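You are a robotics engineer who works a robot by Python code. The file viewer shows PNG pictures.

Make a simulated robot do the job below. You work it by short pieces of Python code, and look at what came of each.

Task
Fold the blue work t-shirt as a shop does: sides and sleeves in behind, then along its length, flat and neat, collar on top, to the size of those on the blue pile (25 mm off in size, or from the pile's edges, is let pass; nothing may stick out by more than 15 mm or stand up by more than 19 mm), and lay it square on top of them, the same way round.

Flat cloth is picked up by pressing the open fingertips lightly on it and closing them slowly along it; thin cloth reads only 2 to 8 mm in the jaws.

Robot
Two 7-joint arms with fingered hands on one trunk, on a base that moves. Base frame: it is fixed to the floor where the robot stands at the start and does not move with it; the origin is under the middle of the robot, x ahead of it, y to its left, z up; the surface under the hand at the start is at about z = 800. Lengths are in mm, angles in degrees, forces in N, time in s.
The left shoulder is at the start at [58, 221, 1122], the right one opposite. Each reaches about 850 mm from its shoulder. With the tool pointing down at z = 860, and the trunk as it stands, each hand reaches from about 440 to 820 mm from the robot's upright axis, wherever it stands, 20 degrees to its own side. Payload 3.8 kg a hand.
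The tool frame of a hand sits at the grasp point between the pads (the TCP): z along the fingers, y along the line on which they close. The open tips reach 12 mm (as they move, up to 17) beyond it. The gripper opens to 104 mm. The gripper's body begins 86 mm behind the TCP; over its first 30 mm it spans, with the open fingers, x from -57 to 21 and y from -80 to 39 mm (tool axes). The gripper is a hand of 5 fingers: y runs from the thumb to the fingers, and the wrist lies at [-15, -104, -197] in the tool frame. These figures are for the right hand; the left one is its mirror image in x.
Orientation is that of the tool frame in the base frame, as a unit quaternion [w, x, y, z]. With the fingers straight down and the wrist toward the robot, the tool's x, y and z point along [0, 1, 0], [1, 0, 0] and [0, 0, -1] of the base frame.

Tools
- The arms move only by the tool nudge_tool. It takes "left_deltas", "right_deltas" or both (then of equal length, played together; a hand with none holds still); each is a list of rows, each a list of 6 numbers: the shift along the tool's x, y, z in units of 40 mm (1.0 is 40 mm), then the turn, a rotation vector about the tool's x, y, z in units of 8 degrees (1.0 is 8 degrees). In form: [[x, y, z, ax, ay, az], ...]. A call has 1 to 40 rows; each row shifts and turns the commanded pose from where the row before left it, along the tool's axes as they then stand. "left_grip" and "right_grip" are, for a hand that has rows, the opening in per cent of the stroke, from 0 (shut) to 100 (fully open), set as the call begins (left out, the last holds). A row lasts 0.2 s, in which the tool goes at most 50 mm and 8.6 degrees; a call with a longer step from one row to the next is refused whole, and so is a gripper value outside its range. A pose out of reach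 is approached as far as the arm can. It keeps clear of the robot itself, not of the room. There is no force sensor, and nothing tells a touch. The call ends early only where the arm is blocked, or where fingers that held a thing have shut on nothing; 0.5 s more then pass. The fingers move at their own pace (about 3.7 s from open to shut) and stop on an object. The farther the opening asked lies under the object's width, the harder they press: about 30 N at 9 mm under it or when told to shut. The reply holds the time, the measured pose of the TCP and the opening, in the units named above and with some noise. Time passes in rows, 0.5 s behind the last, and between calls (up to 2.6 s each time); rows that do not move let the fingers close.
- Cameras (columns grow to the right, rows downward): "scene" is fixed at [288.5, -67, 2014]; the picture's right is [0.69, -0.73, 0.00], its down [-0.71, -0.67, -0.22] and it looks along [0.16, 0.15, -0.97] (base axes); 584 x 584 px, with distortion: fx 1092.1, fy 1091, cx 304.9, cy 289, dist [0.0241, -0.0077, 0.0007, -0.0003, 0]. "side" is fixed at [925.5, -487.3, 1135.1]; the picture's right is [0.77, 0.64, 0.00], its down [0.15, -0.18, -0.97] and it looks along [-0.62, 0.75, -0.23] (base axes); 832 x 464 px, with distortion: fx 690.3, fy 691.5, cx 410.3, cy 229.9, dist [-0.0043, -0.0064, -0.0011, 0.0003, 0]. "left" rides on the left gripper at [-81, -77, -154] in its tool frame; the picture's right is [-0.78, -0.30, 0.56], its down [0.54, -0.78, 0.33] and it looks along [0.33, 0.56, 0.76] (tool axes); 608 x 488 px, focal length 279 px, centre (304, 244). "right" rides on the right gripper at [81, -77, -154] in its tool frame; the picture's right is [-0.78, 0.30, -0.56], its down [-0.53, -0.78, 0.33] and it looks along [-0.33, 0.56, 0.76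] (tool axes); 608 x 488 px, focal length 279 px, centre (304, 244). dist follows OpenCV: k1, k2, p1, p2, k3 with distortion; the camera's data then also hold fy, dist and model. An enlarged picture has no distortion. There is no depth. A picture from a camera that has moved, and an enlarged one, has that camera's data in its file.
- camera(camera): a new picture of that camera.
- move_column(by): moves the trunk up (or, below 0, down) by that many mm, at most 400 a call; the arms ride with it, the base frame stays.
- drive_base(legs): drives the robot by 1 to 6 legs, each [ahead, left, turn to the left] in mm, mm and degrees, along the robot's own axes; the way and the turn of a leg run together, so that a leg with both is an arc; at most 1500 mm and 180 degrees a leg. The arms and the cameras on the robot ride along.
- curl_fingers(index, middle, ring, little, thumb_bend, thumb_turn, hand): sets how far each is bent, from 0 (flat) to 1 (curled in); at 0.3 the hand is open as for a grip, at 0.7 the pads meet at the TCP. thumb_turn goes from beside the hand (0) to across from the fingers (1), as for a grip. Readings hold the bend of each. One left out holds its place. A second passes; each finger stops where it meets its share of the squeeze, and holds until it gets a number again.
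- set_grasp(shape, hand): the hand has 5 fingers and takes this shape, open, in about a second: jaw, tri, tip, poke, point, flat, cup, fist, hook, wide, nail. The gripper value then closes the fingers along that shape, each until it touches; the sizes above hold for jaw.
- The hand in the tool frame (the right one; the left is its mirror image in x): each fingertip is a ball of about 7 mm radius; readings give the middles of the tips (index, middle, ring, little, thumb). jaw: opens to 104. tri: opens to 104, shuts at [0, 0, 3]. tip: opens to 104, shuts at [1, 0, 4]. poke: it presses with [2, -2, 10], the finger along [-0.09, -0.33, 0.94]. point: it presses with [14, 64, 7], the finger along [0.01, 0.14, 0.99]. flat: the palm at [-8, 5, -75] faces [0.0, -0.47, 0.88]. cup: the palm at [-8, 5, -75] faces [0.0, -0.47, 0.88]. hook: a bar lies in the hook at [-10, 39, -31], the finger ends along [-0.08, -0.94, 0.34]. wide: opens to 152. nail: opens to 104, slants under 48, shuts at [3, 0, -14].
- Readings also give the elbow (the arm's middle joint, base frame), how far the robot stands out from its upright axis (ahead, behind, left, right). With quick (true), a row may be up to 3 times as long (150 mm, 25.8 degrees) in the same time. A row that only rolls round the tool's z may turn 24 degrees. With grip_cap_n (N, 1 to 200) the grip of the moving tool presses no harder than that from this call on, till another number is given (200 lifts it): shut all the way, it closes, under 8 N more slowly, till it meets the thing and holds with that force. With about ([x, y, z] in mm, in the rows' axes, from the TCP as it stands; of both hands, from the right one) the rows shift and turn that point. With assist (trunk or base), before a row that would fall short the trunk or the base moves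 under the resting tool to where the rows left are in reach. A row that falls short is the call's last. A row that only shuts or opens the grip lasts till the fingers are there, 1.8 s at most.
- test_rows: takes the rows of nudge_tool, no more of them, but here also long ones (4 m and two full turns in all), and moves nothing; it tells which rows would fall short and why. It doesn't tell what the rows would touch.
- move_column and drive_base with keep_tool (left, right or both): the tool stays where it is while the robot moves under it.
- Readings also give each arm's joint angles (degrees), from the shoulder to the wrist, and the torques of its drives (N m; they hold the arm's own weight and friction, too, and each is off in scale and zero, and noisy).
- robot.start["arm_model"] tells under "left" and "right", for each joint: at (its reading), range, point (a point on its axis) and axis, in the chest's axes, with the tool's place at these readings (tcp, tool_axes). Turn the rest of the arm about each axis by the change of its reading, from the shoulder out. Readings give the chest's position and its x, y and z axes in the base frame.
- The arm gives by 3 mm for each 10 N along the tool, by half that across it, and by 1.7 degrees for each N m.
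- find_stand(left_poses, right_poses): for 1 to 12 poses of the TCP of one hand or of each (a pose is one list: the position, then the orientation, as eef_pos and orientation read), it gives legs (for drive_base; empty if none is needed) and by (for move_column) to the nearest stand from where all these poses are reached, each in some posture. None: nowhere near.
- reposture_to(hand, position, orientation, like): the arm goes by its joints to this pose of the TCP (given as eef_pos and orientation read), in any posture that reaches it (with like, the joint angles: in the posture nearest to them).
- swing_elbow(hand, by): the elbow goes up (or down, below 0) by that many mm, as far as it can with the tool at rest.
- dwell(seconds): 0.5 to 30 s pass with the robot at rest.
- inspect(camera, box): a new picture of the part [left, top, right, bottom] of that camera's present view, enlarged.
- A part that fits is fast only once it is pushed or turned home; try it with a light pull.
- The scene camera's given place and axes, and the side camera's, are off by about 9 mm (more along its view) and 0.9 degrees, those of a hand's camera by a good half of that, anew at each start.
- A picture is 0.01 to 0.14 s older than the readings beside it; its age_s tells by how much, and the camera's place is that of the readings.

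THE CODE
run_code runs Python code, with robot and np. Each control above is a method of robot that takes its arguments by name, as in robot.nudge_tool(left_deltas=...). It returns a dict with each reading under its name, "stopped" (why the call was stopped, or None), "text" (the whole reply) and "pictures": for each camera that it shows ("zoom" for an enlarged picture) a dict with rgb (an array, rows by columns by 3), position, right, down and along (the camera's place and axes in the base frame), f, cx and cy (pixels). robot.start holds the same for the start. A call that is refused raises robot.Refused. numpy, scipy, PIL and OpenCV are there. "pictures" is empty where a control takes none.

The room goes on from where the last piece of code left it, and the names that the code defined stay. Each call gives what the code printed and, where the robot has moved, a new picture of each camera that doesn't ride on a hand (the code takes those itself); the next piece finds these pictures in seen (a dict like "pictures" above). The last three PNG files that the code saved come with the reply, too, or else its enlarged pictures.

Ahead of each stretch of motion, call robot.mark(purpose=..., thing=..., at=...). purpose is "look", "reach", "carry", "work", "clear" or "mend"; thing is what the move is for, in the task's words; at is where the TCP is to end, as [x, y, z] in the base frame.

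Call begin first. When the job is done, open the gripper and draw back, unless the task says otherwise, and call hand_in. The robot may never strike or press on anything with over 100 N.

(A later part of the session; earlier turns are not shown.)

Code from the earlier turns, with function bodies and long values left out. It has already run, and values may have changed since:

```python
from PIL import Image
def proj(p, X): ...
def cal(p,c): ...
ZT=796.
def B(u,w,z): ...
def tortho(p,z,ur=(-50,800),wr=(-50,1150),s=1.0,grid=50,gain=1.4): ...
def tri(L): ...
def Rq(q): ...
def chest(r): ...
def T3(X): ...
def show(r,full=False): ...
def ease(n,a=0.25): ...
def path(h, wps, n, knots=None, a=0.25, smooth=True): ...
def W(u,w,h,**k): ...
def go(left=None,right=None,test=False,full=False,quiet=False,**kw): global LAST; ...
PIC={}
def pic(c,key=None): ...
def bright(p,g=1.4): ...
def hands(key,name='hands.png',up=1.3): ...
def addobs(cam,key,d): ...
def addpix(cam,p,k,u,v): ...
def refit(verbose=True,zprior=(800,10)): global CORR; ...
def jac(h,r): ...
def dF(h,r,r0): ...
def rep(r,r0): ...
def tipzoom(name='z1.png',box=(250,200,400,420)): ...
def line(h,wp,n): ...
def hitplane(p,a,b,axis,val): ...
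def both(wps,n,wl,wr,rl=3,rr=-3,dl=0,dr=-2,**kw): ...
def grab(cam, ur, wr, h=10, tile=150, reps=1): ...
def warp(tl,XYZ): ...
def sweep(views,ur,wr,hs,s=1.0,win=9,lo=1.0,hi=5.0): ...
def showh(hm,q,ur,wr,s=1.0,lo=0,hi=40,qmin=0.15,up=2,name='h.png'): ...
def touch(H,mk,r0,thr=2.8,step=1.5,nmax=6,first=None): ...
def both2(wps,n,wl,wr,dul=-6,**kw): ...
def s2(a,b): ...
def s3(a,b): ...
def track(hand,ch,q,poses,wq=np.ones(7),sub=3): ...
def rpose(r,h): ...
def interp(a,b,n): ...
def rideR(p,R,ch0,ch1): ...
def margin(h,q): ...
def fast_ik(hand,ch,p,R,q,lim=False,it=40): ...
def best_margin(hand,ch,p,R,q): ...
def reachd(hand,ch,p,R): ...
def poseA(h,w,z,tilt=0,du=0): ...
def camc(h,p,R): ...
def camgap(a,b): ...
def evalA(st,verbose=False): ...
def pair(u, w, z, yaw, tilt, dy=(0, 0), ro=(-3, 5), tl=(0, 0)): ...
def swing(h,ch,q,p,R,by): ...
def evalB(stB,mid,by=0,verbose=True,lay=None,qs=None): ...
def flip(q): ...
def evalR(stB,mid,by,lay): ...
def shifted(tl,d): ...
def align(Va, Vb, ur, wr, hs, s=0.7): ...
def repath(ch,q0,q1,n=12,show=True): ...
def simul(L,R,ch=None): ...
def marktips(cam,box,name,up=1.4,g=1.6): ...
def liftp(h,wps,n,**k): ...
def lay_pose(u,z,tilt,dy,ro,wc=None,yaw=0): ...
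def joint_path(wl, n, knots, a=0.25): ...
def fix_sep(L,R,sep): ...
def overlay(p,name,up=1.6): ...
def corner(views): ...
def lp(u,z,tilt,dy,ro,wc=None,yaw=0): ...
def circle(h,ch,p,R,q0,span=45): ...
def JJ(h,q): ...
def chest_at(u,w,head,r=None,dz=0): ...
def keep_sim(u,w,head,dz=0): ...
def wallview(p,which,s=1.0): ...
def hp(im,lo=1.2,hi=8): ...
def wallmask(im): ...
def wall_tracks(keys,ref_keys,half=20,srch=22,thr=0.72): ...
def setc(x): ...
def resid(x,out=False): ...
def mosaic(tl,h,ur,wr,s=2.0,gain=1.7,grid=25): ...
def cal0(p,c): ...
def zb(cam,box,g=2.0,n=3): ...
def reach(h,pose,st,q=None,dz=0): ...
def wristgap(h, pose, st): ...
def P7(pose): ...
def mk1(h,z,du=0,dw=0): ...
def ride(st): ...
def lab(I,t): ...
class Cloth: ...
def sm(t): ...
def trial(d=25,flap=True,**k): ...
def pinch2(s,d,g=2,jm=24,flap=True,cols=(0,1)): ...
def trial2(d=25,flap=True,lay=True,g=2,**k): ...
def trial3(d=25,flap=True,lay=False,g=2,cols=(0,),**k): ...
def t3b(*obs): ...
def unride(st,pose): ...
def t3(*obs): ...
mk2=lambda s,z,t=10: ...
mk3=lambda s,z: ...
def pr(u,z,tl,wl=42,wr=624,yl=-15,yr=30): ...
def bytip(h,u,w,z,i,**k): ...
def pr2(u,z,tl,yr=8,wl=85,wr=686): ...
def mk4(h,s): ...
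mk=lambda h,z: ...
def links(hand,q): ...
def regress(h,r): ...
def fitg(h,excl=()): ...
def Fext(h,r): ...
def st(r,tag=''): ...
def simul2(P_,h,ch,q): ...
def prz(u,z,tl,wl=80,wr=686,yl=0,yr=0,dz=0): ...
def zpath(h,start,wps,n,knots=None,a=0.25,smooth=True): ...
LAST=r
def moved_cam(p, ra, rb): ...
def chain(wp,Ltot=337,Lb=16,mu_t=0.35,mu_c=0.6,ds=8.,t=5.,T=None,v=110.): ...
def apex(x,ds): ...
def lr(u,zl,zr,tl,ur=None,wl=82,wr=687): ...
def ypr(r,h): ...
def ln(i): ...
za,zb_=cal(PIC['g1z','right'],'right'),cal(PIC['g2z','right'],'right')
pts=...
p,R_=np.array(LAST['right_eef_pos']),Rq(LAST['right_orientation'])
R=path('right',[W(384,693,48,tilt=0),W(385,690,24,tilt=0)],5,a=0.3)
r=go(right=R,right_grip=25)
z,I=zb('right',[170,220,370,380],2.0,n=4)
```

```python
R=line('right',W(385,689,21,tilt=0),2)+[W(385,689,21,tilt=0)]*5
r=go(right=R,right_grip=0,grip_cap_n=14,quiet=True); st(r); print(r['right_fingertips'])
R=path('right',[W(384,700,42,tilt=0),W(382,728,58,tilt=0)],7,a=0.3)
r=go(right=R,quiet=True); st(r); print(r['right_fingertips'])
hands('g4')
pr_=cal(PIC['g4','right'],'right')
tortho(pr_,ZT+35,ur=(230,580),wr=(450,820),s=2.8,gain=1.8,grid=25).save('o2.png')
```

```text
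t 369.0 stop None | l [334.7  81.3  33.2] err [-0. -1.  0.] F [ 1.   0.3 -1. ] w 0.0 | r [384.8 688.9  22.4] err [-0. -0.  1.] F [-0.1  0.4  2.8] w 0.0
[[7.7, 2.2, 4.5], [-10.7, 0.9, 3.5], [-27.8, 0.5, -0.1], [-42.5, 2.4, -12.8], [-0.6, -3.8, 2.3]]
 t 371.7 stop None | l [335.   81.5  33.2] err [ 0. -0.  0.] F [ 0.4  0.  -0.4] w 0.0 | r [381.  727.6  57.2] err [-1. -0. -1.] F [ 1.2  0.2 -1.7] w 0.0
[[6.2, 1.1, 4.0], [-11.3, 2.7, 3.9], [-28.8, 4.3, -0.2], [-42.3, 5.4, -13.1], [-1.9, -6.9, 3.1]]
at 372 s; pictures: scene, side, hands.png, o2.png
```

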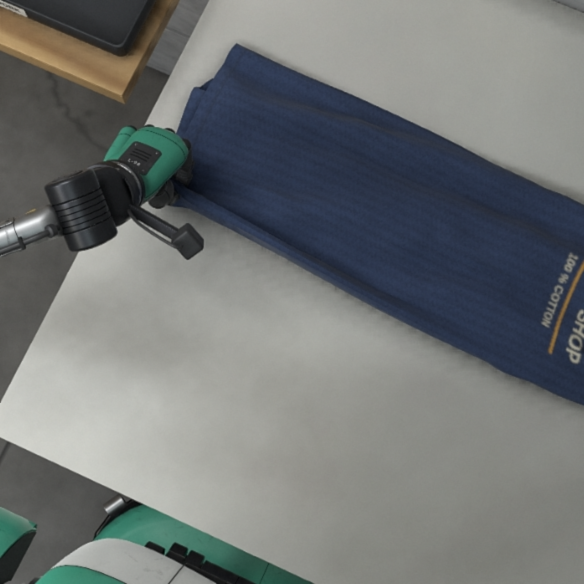

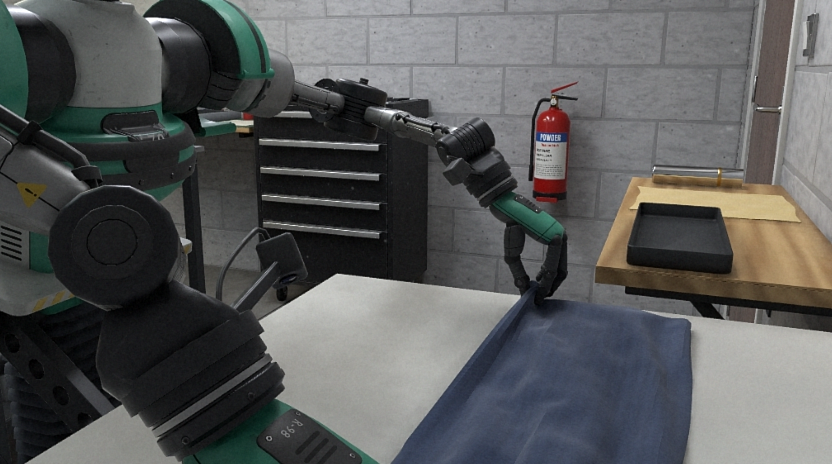

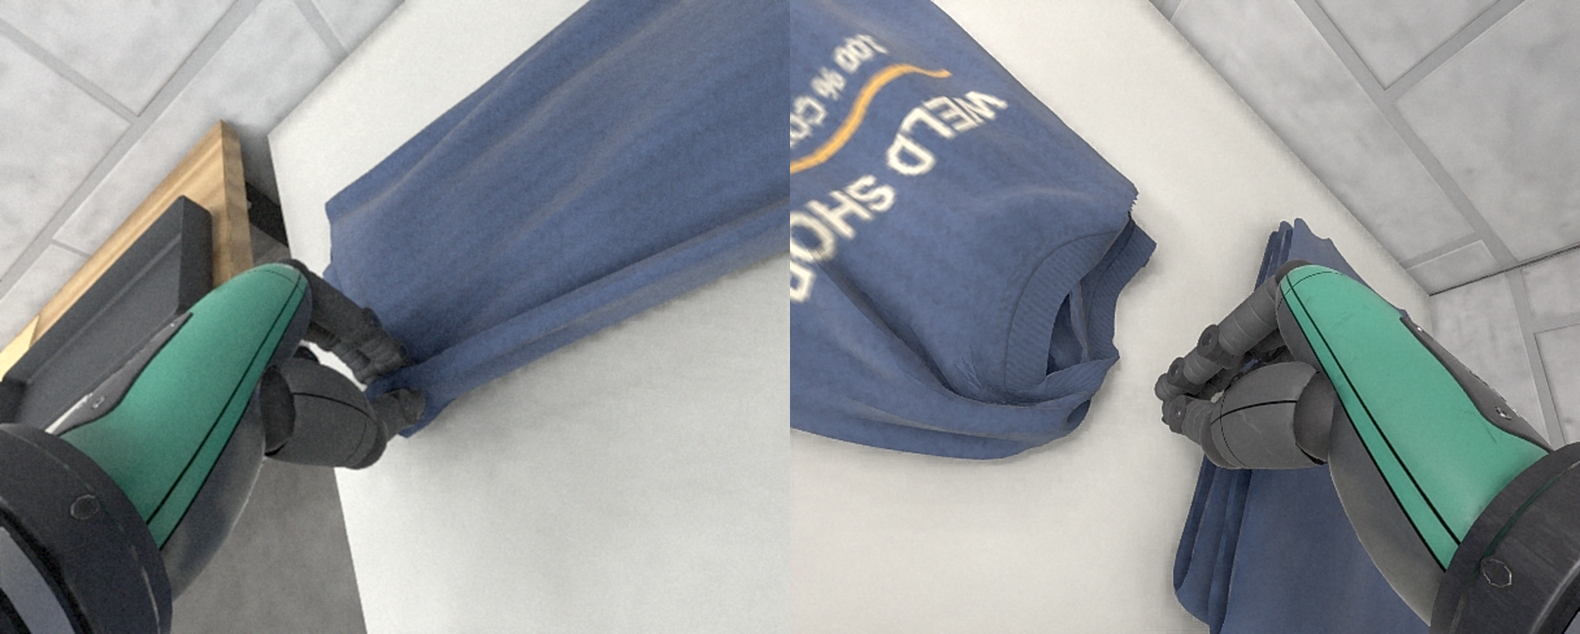

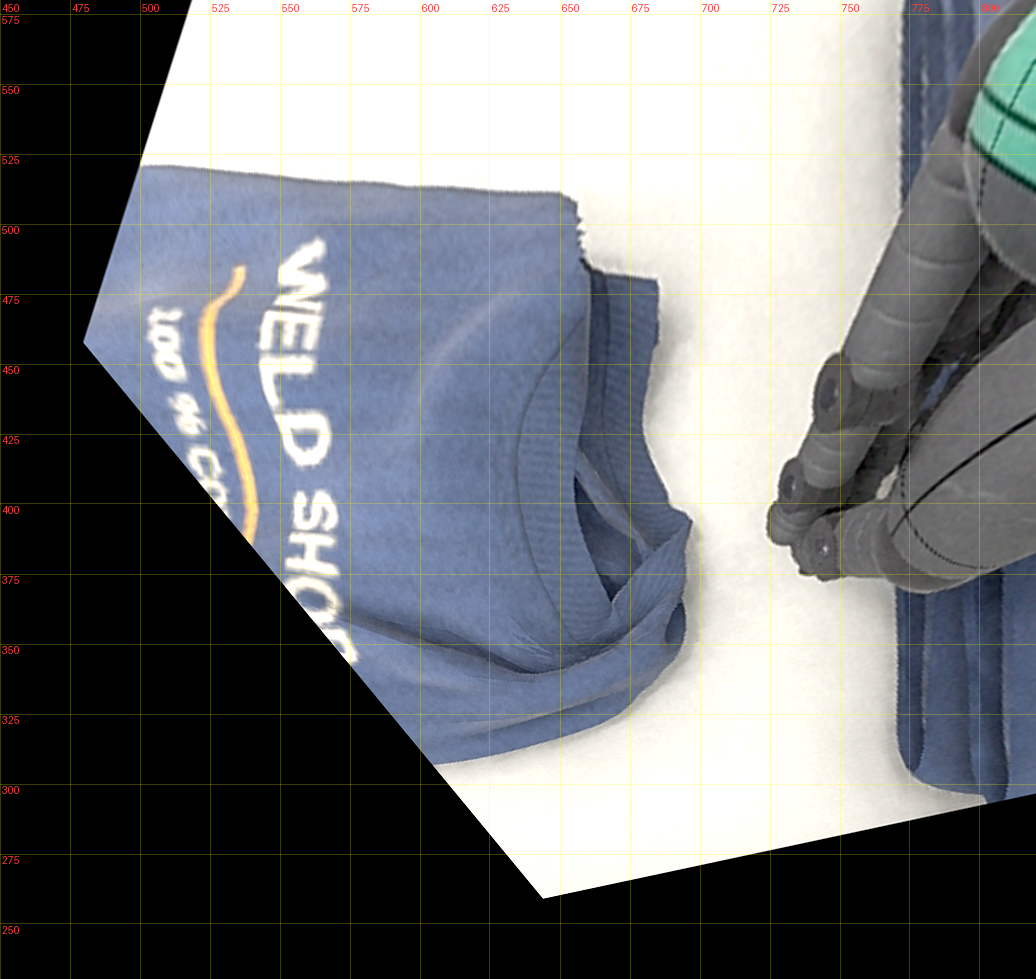

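```python
R=path('right',[W(390,700,66,yaw=6),W(393,682,52,yaw=10),W(393,681,25,yaw=10)],9,a=0.25)
r=go(right=R,right_grip=53,grip_cap_n=22,quiet=True); st(r); r0=r
z,I=zb('right',[150,200,380,400],2.0,n=3); I.resize((1216,976),Image.LANCZOS).save('z1.png')
print(r['right_fingertips'])
```

```text
t 376.4 stop None | l [335.   81.5  33.2] err [ 0. -0.  0.] F [ 0.5  0.2 -0.4] w 0.0 | r [392.8 680.1  25.1] err [-0. -1.  0.] F [0.4 0.7 0.2] w 56.1
[[5.7, 34.9, 4.0], [-10.9, 34.7, 4.0], [-27.6, 35.5, 0.2], [-42.8, 37.1, -12.9], [-0.1, -35.2, 3.1]]
at 376 s; pictures: scene, side, z1.png
```

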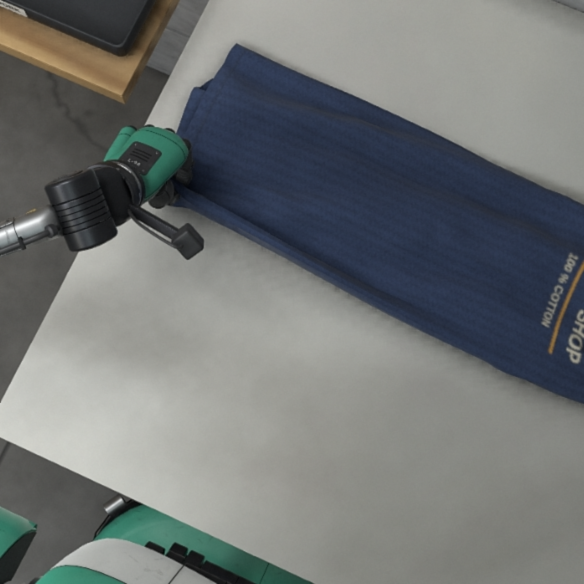

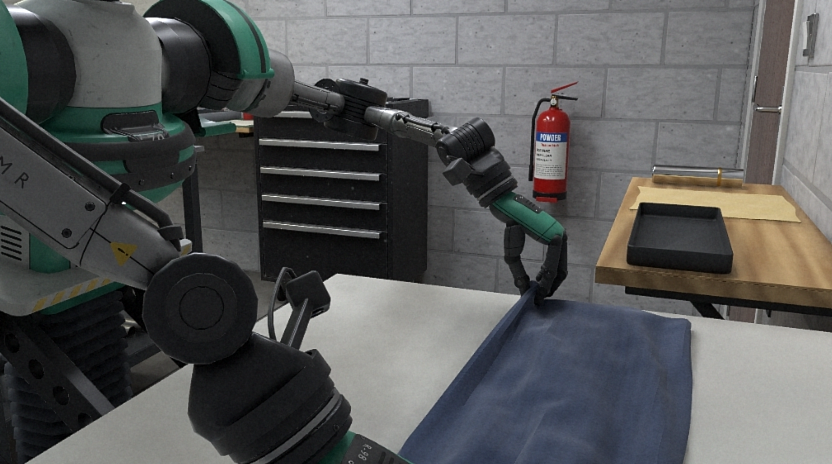

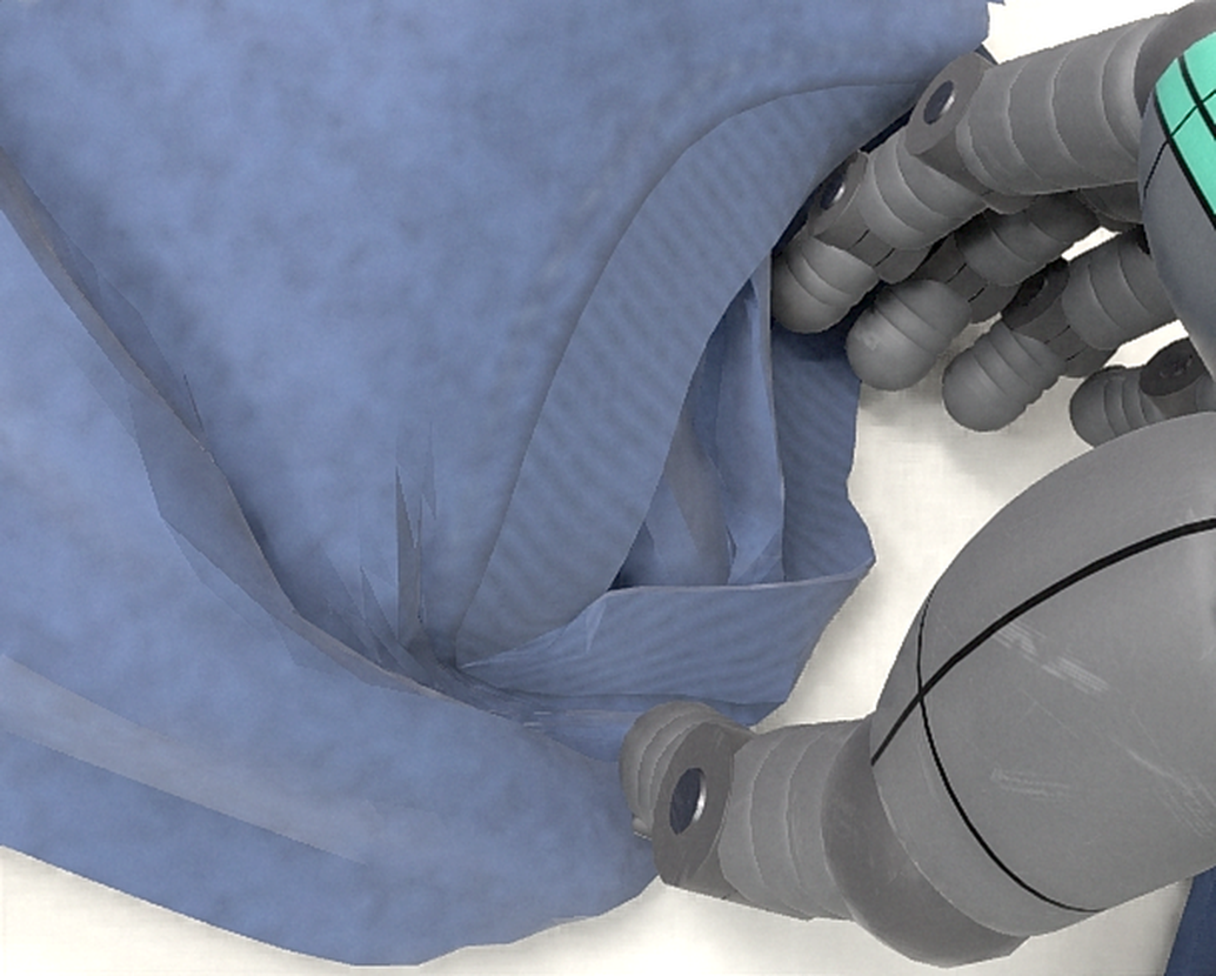

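```python
h_=25
for i in range(4):
    h_-=(3 if i==0 else 1.5)
    r=go(right=[W(393,681,h_,yaw=10)],quiet=True); f=dF('right',r,r0); print(h_,f,Fext('right',r))
    if Fext('right',r)[2]>1.8: break
r=go(right=[W(393,681,h_,yaw=10)]*10,right_grip=0,quiet=True); st(r); print(r['right_fingertips'])
z,I=zb('right',[150,200,380,400],2.0,n=3); I.resize((1216,976),Image.LANCZOS).save('z1.png')
```

```text
22 [ 0.1 -0.4  0.5  0.9] [0.4 0.3 0.7]
20.5 [-0.5 -0.4  2.3  2. ] [-0.1  0.4  2.4]
 t 382.6 stop None | l [334.7  81.3  33.4] err [-0. -1.  0.] F [ 0.7  0.2 -0.8] w 0.0 | r [392.3 679.9  22. ] err [-1. -1.  2.] F [-0.4  0.3  3.5] w 0.0
[[5.9, 1.8, 5.0], [-11.8, 4.8, 5.1], [-28.4, 0.1, 0.1], [-42.8, 2.7, -12.6], [-0.1, -13.7, 2.6]]
at 383 s; pictures: scene, side, z1.png
```

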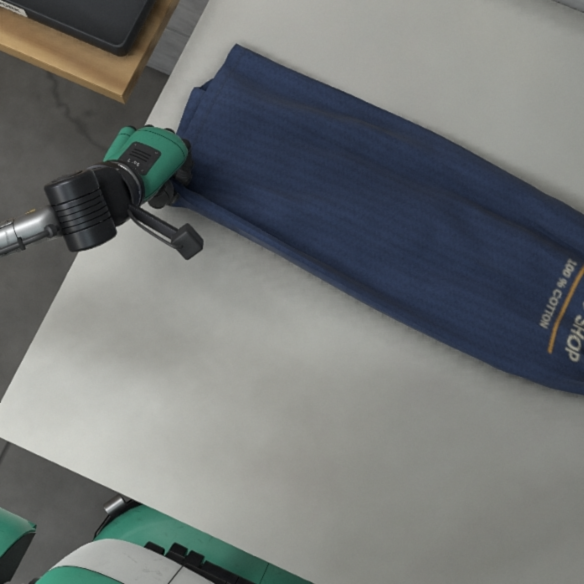

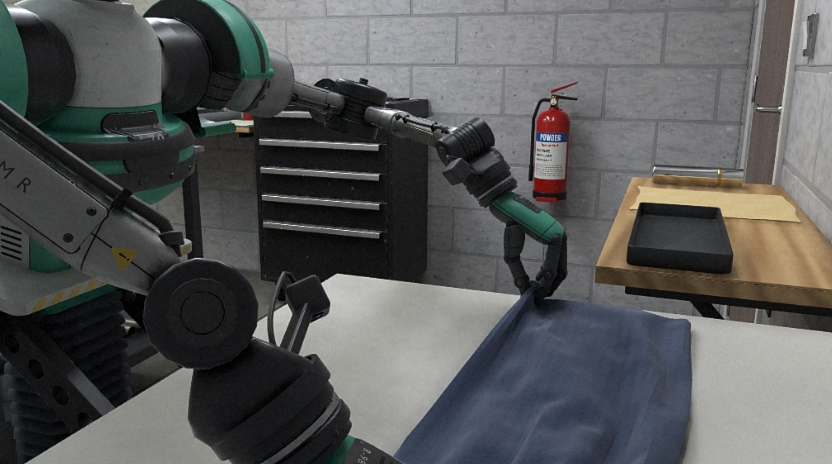

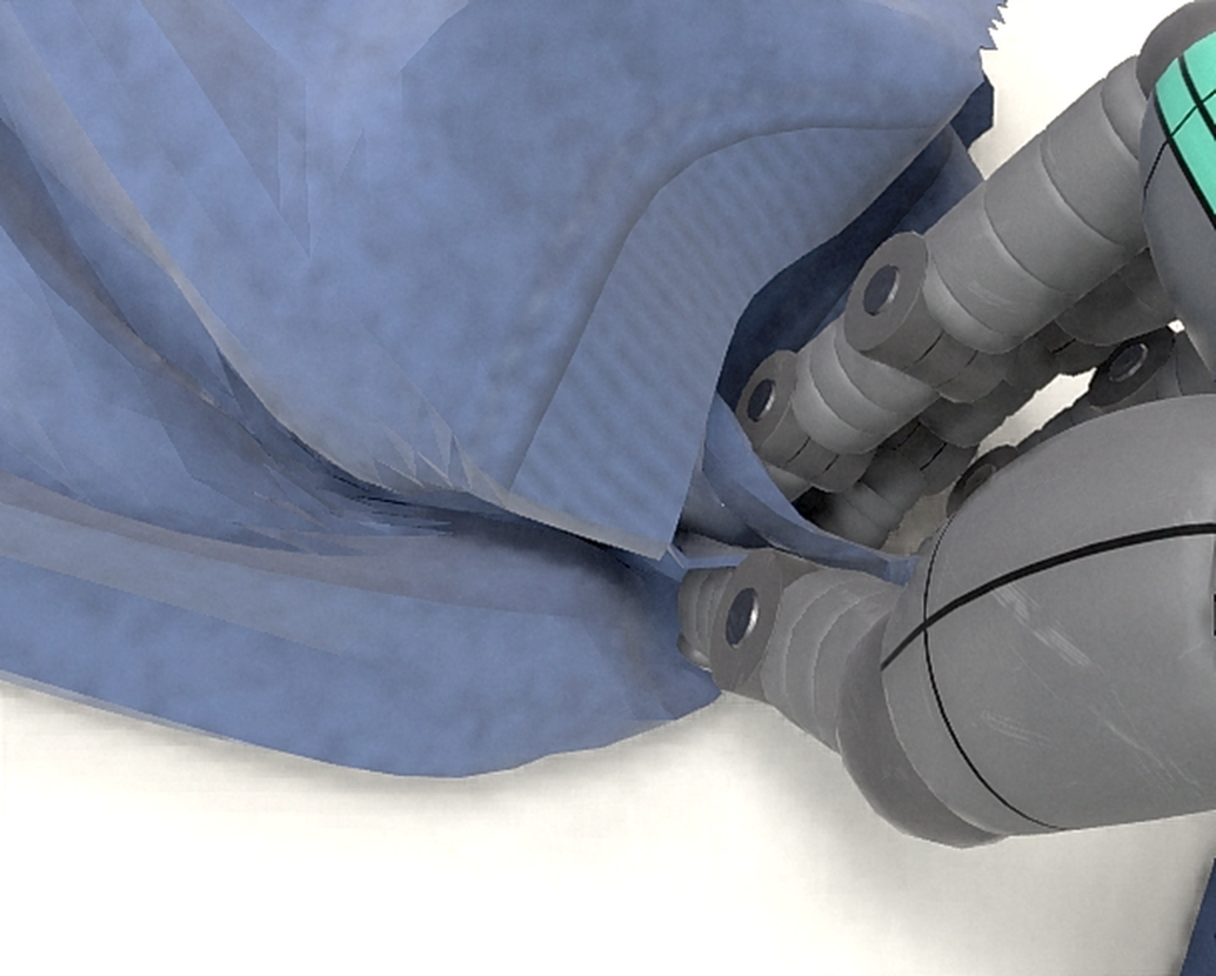

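```python
R=path('right',[W(388,688,42,yaw=8),W(368,712,85,yaw=3)],7,a=0.3)
r=go(right=R,quiet=True); st(r); print(r['right_fingertips'])
hands('g5')
pr_=cal(PIC['g5','right'],'right')
tortho(pr_,ZT+35,ur=(230,580),wr=(450,820),s=2.8,gain=1.8,grid=25).save('o2.png')
```

```text
t 384.3 stop None | l [334.7  81.6  32.8] err [-0. -0. -0.] F [ 1.7  1.1 -2.3] w 0.0 | r [367.3 711.6  83.8] err [-1. -0. -1.] F [ 1.5 -0.3 -1.5] w 0.0
[[5.9, 1.8, 5.0], [-11.8, 4.8, 5.1], [-28.4, 0.1, 0.1], [-42.8, 2.7, -12.6], [-0.4, -12.7, 2.6]]
at 385 s; pictures: scene, side, hands.png, o2.png
```

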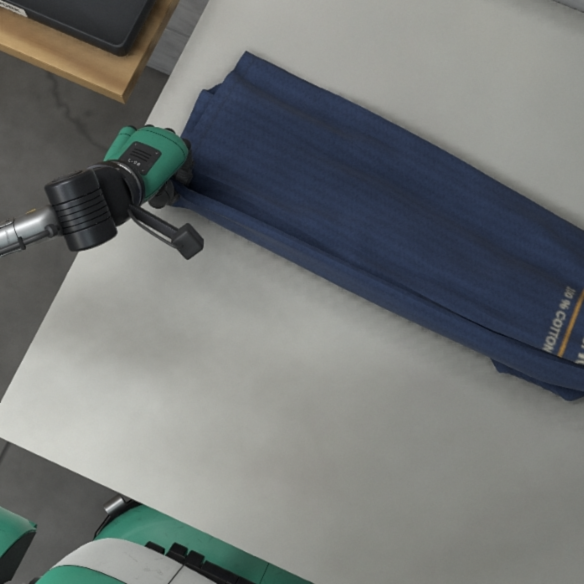

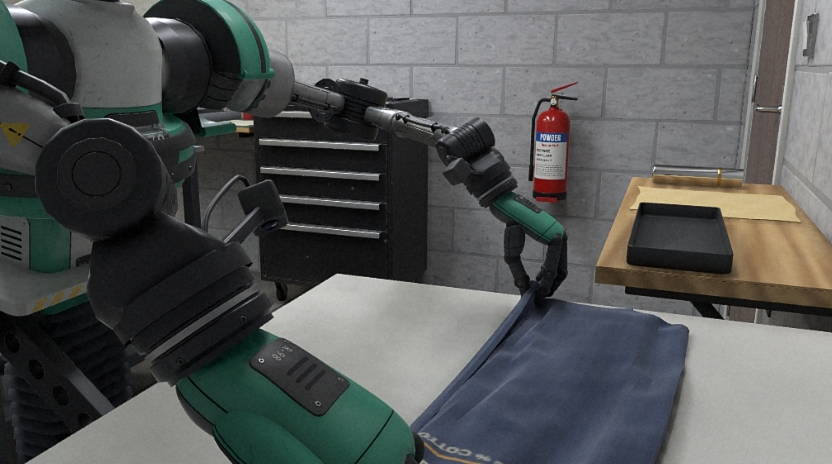

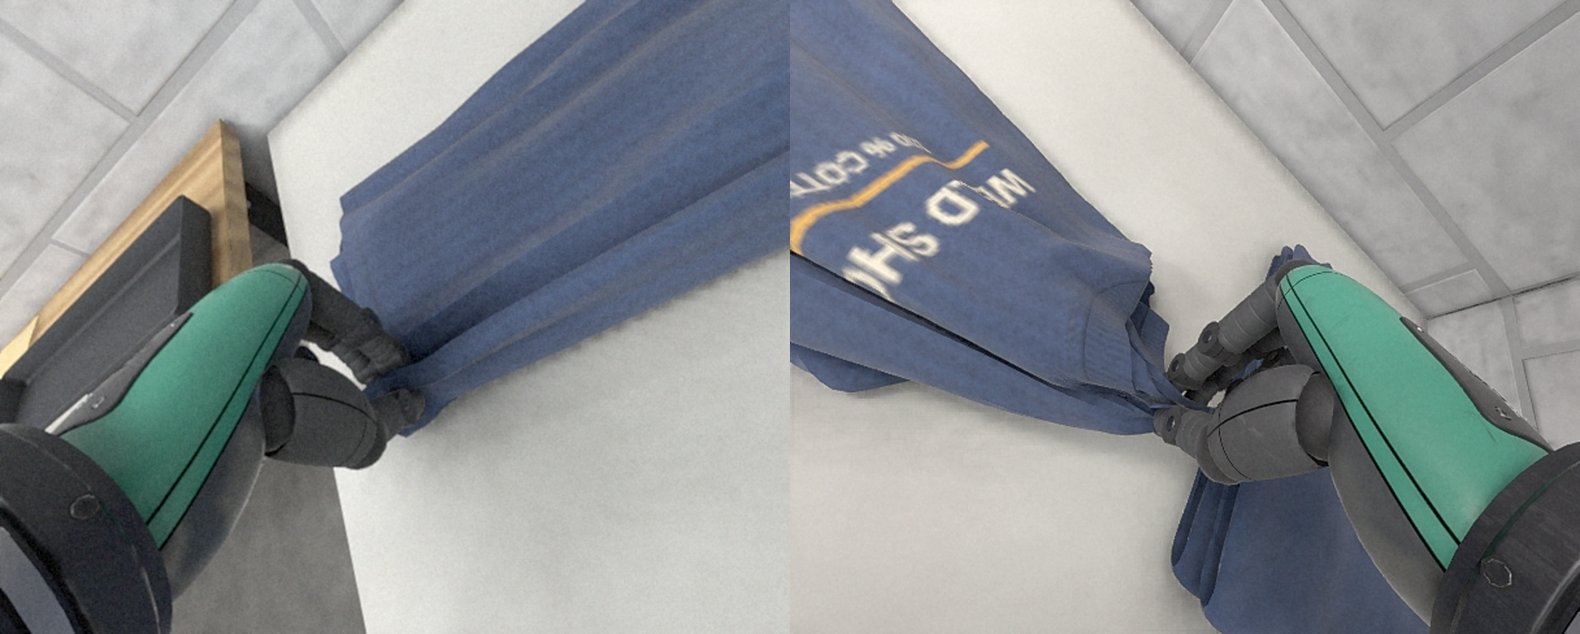

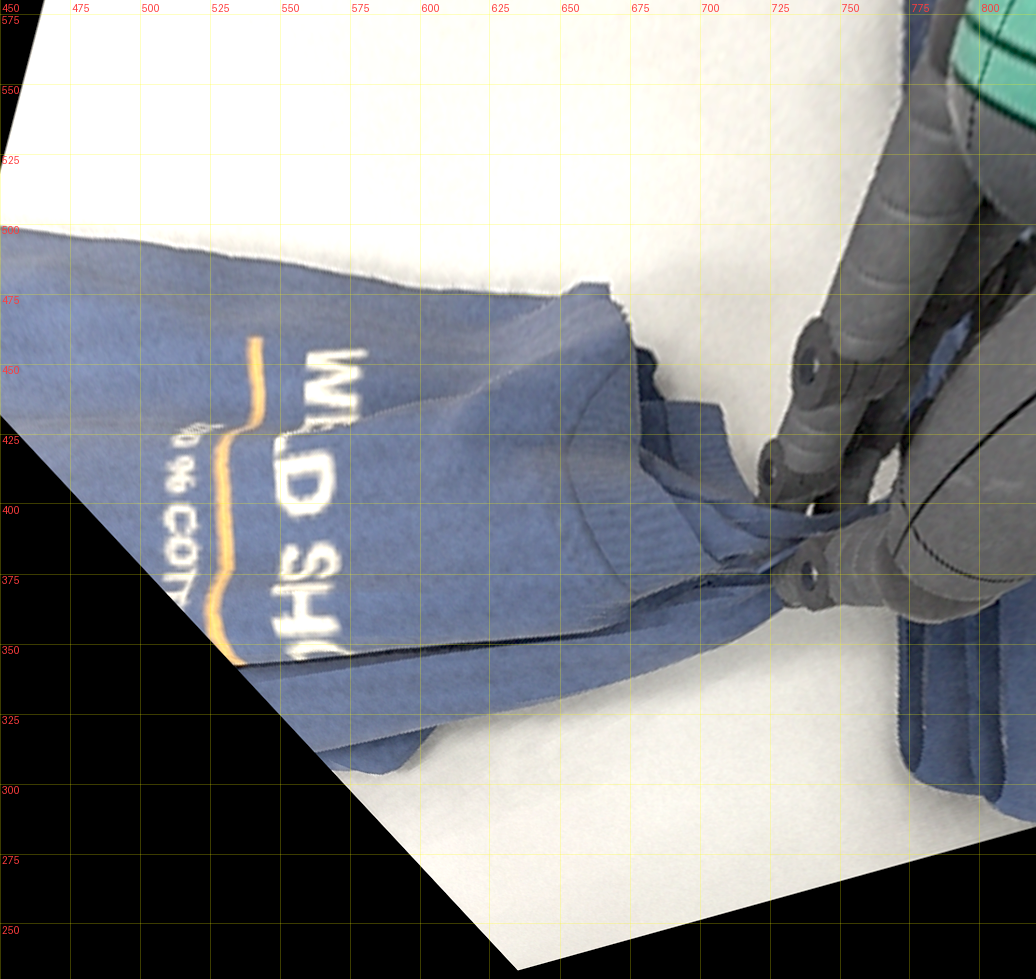

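```python
z,I=zb('right',[120,200,370,400],2.0,n=4); I.resize((1216,976),Image.LANCZOS).save('z1.png')
z,I=zb('left',[480,0,608,200],2.0,n=2); I.resize((1216,976),Image.LANCZOS).save('z2.png')
```

```text
at 385 s; pictures: z1.png, z2.png
```

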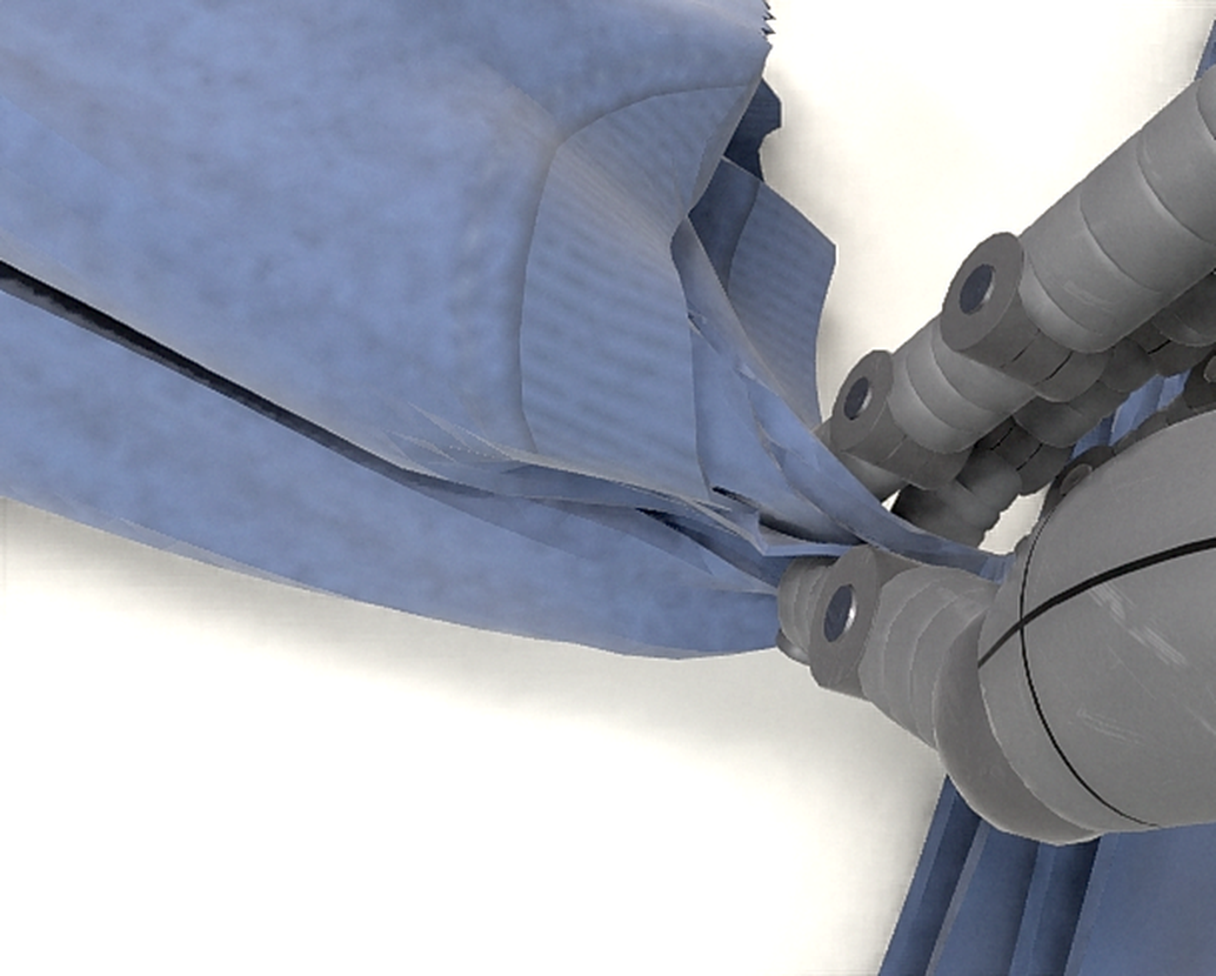

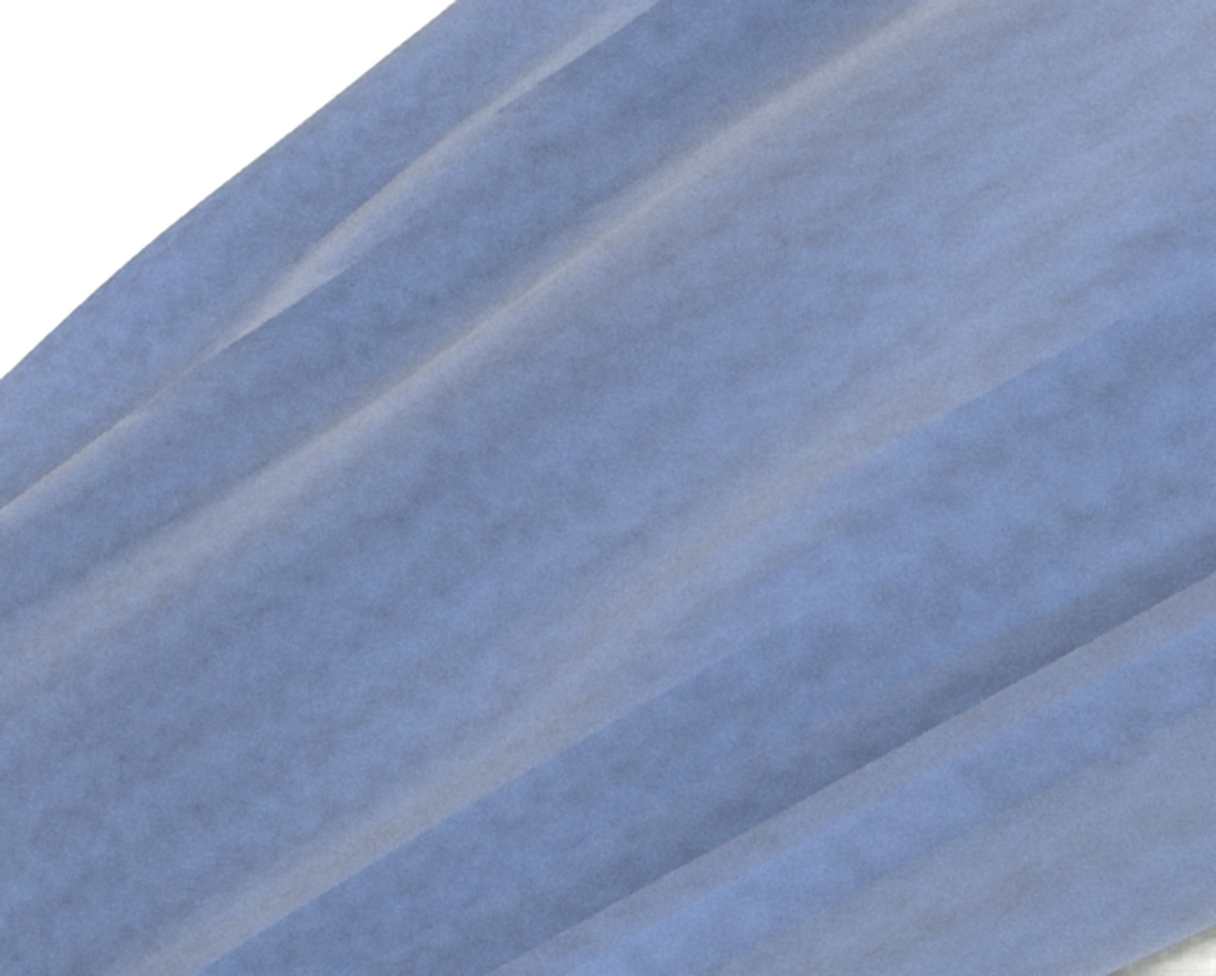

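```python
R=path('right',[W(372,722,78,yaw=0),W(398,724,30,yaw=0)],7,a=0.3)
r=go(right=R,quiet=True); st(r); print(r['right_fingertips'])
pic('right','g6')
z,I=zb('right',[120,240,370,440],2.0,n=4); I.resize((1216,976),Image.LANCZOS).save('z1.png')
pr_=cal(PIC['g6','right'],'right')
tortho(pr_,ZT+25,ur=(230,580),wr=(450,820),s=2.8,gain=1.8,grid=25).save('o2.png')
```

```text
t 386.7 stop None | l [335.   81.6  33.2] err [ 0. -0.  0.] F [ 0.7  1.4 -0.5] w 0.0 | r [397.4 722.6  30.6] err [-1. -1.  1.] F [ 0.1 -0.8  0.7] w 0.0
[[5.9, 1.8, 5.0], [-11.8, 4.8, 5.1], [-28.4, 0.1, 0.1], [-42.8, 2.7, -12.6], [-0.4, -12.7, 2.6]]
at 387 s; pictures: scene, side, z1.png, o2.png
```

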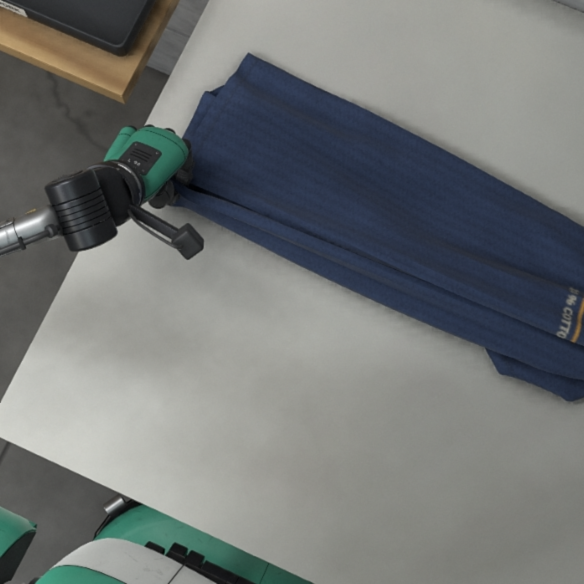

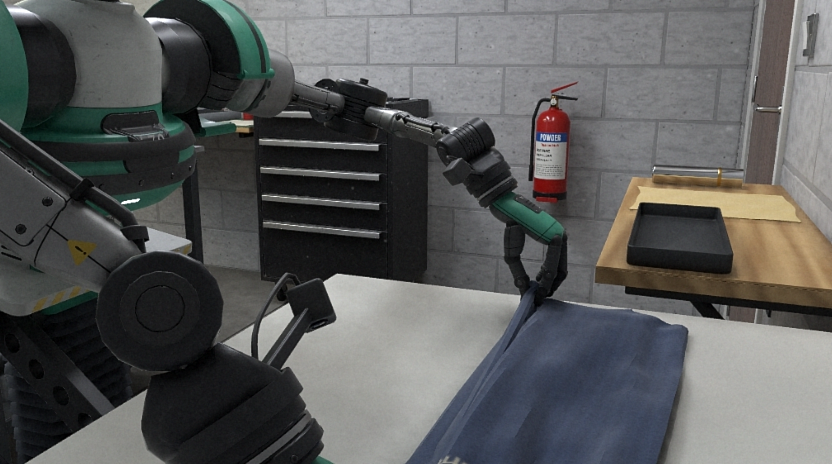

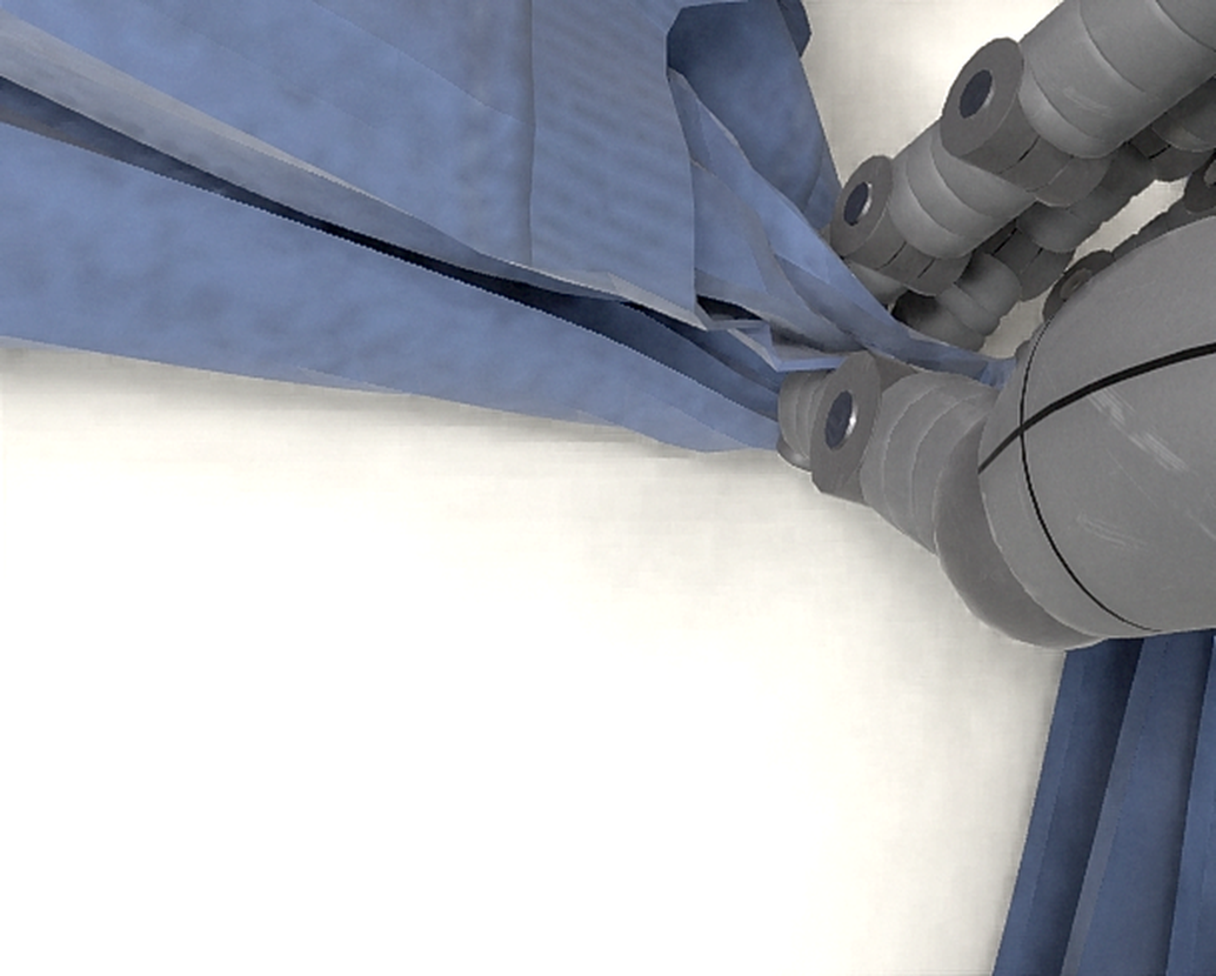

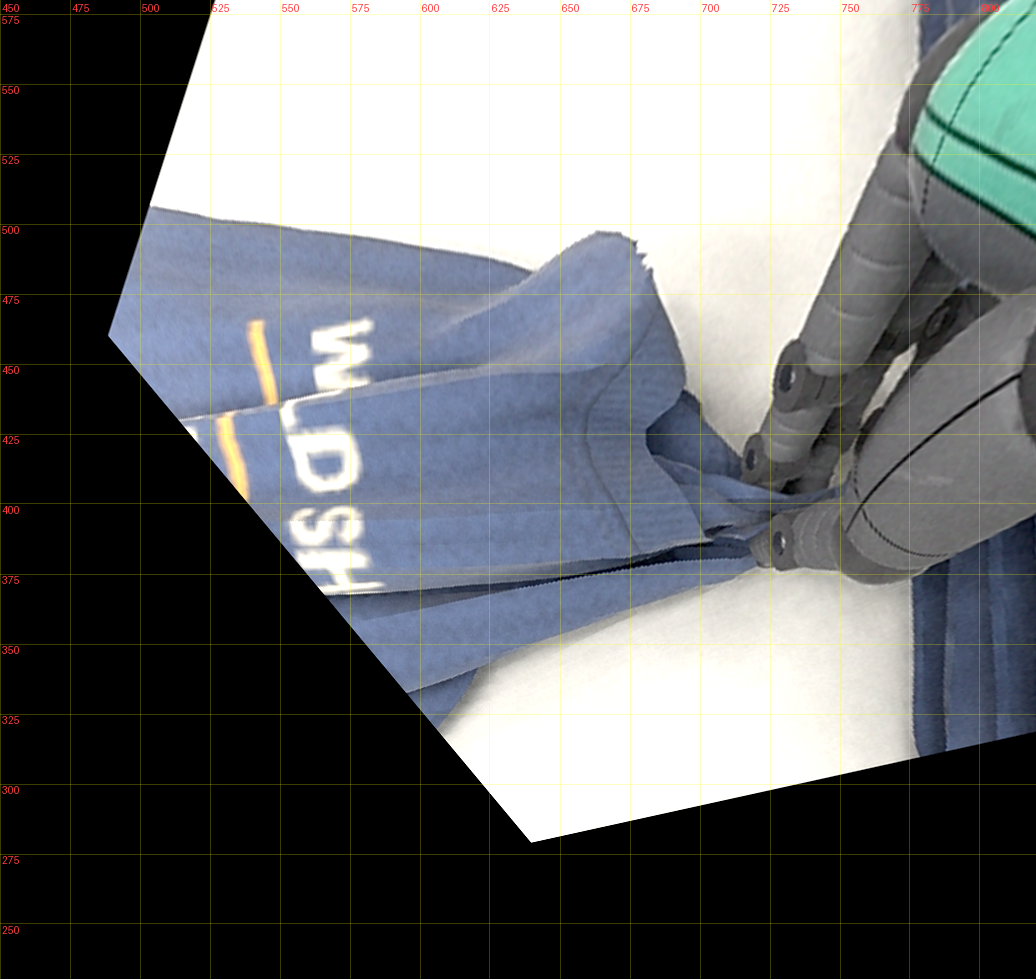

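```python
def lr(u,zl,zr,tl,ur=None,wl=68,wr=710,yl=0,yr=0): return W(u,wl,zl,tilt=tl,roll=-2,yaw=yl),W(u if ur is None else ur,wr,zr,tilt=tl,yaw=yr)
for tl in (30,40):
    m0=lr(410,230,220,12,ur=435,wl=74,wr=716); top=lr(470,480,465,tl); rev=lr(595,362,340,tl); end=lr(272,34,32,0,ur=290)
    for i,h in enumerate(('left','right')):
        o=simul2(path(h,[m0[i],top[i]],16),h,chest(LAST),LAST[h+'_joint angles'])
        o=simul2(zpath(h,top[i],[rev[i]],8),h,chest(LAST),o[-1][0])
        o=simul2(zpath(h,rev[i],[end[i]],18),h,chest(LAST),o[-1][0])
show(LAST,True)
```

```text
left max err 0.1 min margin 29 end q [103.  46. -46.  84.  53. -77.  27.] elbow end [ 84. -72. 363.] elbow w range -142 -72
left max err 0.2 min margin 40 end q [ 95.  34. -51.  61.  47. -55.  21.] elbow end [121. -24. 331.] elbow w range -71 -24
left max err 0.3 min margin 16 end q [ 52.  82. -60. 128.  45. -55.  58.] elbow end [ -79. -164.  292.] elbow w range -164 -27
right max err 0.2 min margin 17 end q [-13. 130.  35.  80. 103. -37.  23.] elbow end [-34. 778. 504.] elbow w range 778 801
right max err 0.2 min margin 10 end q [-54. 137.  64.  55.  94. -29.  17.] elbow end [ 79. 744. 420.] elbow w range 744 776
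right max err 0.3 min margin 11 end q [-50.  91.  42. 118.  56. -44.  44.] elbow end [-102.  856.  324.] elbow w range 748 856
left max err 0.1 min margin 29 end q [ 96.  51. -45.  94.  48. -67.  33.] elbow end [ 66. -93. 340.] elbow w range -142 -93
left max err 0.2 min margin 49 end q [ 89.  40. -51.  71.  39. -45.  29.] elbow end [105. -46. 305.] elbow w range -92 -46
left max err 0.2 min margin 16 end q [ 52.  82. -60. 128.  45. -55.  58.] elbow end [ -79. -164.  292.] elbow w range -164 -49
right max err 0.2 min margin 20 end q [ -8. 126.  29.  90.  84. -25.  41.] elbow end [-55. 793. 496.] elbow w range 791 803
right max err 0.2 min margin 11 end q [-45. 136.  43.  65.  69. -11.  54.] elbow end [ 61. 752. 444.] elbow w range 752 791
right max err 0.3 min margin 12 end q [-32.  92.  23. 118.  56. -43.  44.] elbow end [-100.  856.  328.] elbow w range 755 856
t 386.7 stopped None base [-188.5  342.1] -0.1 chest z 1132.4
left [335.   81.6  33.2] w=0.0 elbow [ -28. -141.  257.] err [ 0.  -0.4  0.2] rot [-0.2  0.2 -0.1]
   q [58.2, 69.3, -60.9, 115.5, 46.2, -59.8, 51.9] tq [10.6, 6.36, 8.03, 1.4, -0.65, 0.26, -0.14] 
   tips [[-6.1, 8.3, 4.4], [9.8, 6.2, 3.4], [27.4, -0.1, -0.7], [42.8, 1.8, -13.0], [-2.0, -6.9, 1.7]] bend [0.67, 0.7, 0.72, 0.72, 0.69, 1.0]
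right [397.4 722.6  30.6] w=0.0 elbow [ 30. 791. 419.] err [-0.6 -1.4  0.6] rot [ 0.1  0.2 -0.1]
   q [-43.4, 127.4, 18.9, 92.4, 84.2, -19.0, 43.7] tq [12.59, 3.77, 5.53, -3.24, -0.37, 0.28, -0.09] 
   tips [[5.9, 1.8, 5.0], [-11.8, 4.8, 5.1], [-28.4, 0.1, 0.1], [-42.8, 2.7, -12.6], [-0.4, -12.7, 2.6]] bend [0.7, 0.7, 0.72, 0.71, 0.67, 1.0]
at 387 s; pictures: none, as the robot has not moved
```

```python
m0=lr(410,230,220,12,ur=435,wl=74,wr=717); top=lr(470,480,468,30,wl=68,wr=712)
P={h:path(h,[m0[i],top[i]],18,a=0.2) for i,h in enumerate(('left','right'))}
print([round(float(np.linalg.norm(a[0]-b[0]))) for a,b in zip(P['left'],P['right'])])
robot.mark(purpose='mend',thing='blue work t-shirt',at=[float(x) for x in top[1][0]])
r=go(P['left'][:6],P['right'][:6],quiet=True); st(r)
if not r['stopped'] and max(np.linalg.norm(Fext(h,r)) for h in P)<6:
    r=go(P['left'][6:],P['right'][6:],quiet=True); st(r)
hands('g7')
pd=pic('side','g7'); bright(pd,2.2).resize((1248,696),Image.LANCZOS).save('s1.png')
```

```text
[645, 645, 644, 644, 644, 644, 643, 643, 643, 643, 643, 643, 644, 644, 644, 644, 644, 644]
 t 389.0 stop None | l [391.7  75.6 164.1] err [ 3. -1. -2.] F [-0.7  1.2  0.4] w 0.0 | r [424.6 718.6 162.1] err [-0. -0. -1.] F [ 0.6 -0.5 -0.6] w 0.0
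 t 391.9 stop None | l [472.6  68.2 478.5] err [ 3.  0. -2.] F [-1.2  1.2 -0.2] w 0.0 | r [469.5 710.9 466.7] err [-0. -1. -1.] F [-0.5 -1.2 -0.6] w 0.0
at 393 s; pictures: scene, side, hands.png, s1.png
```

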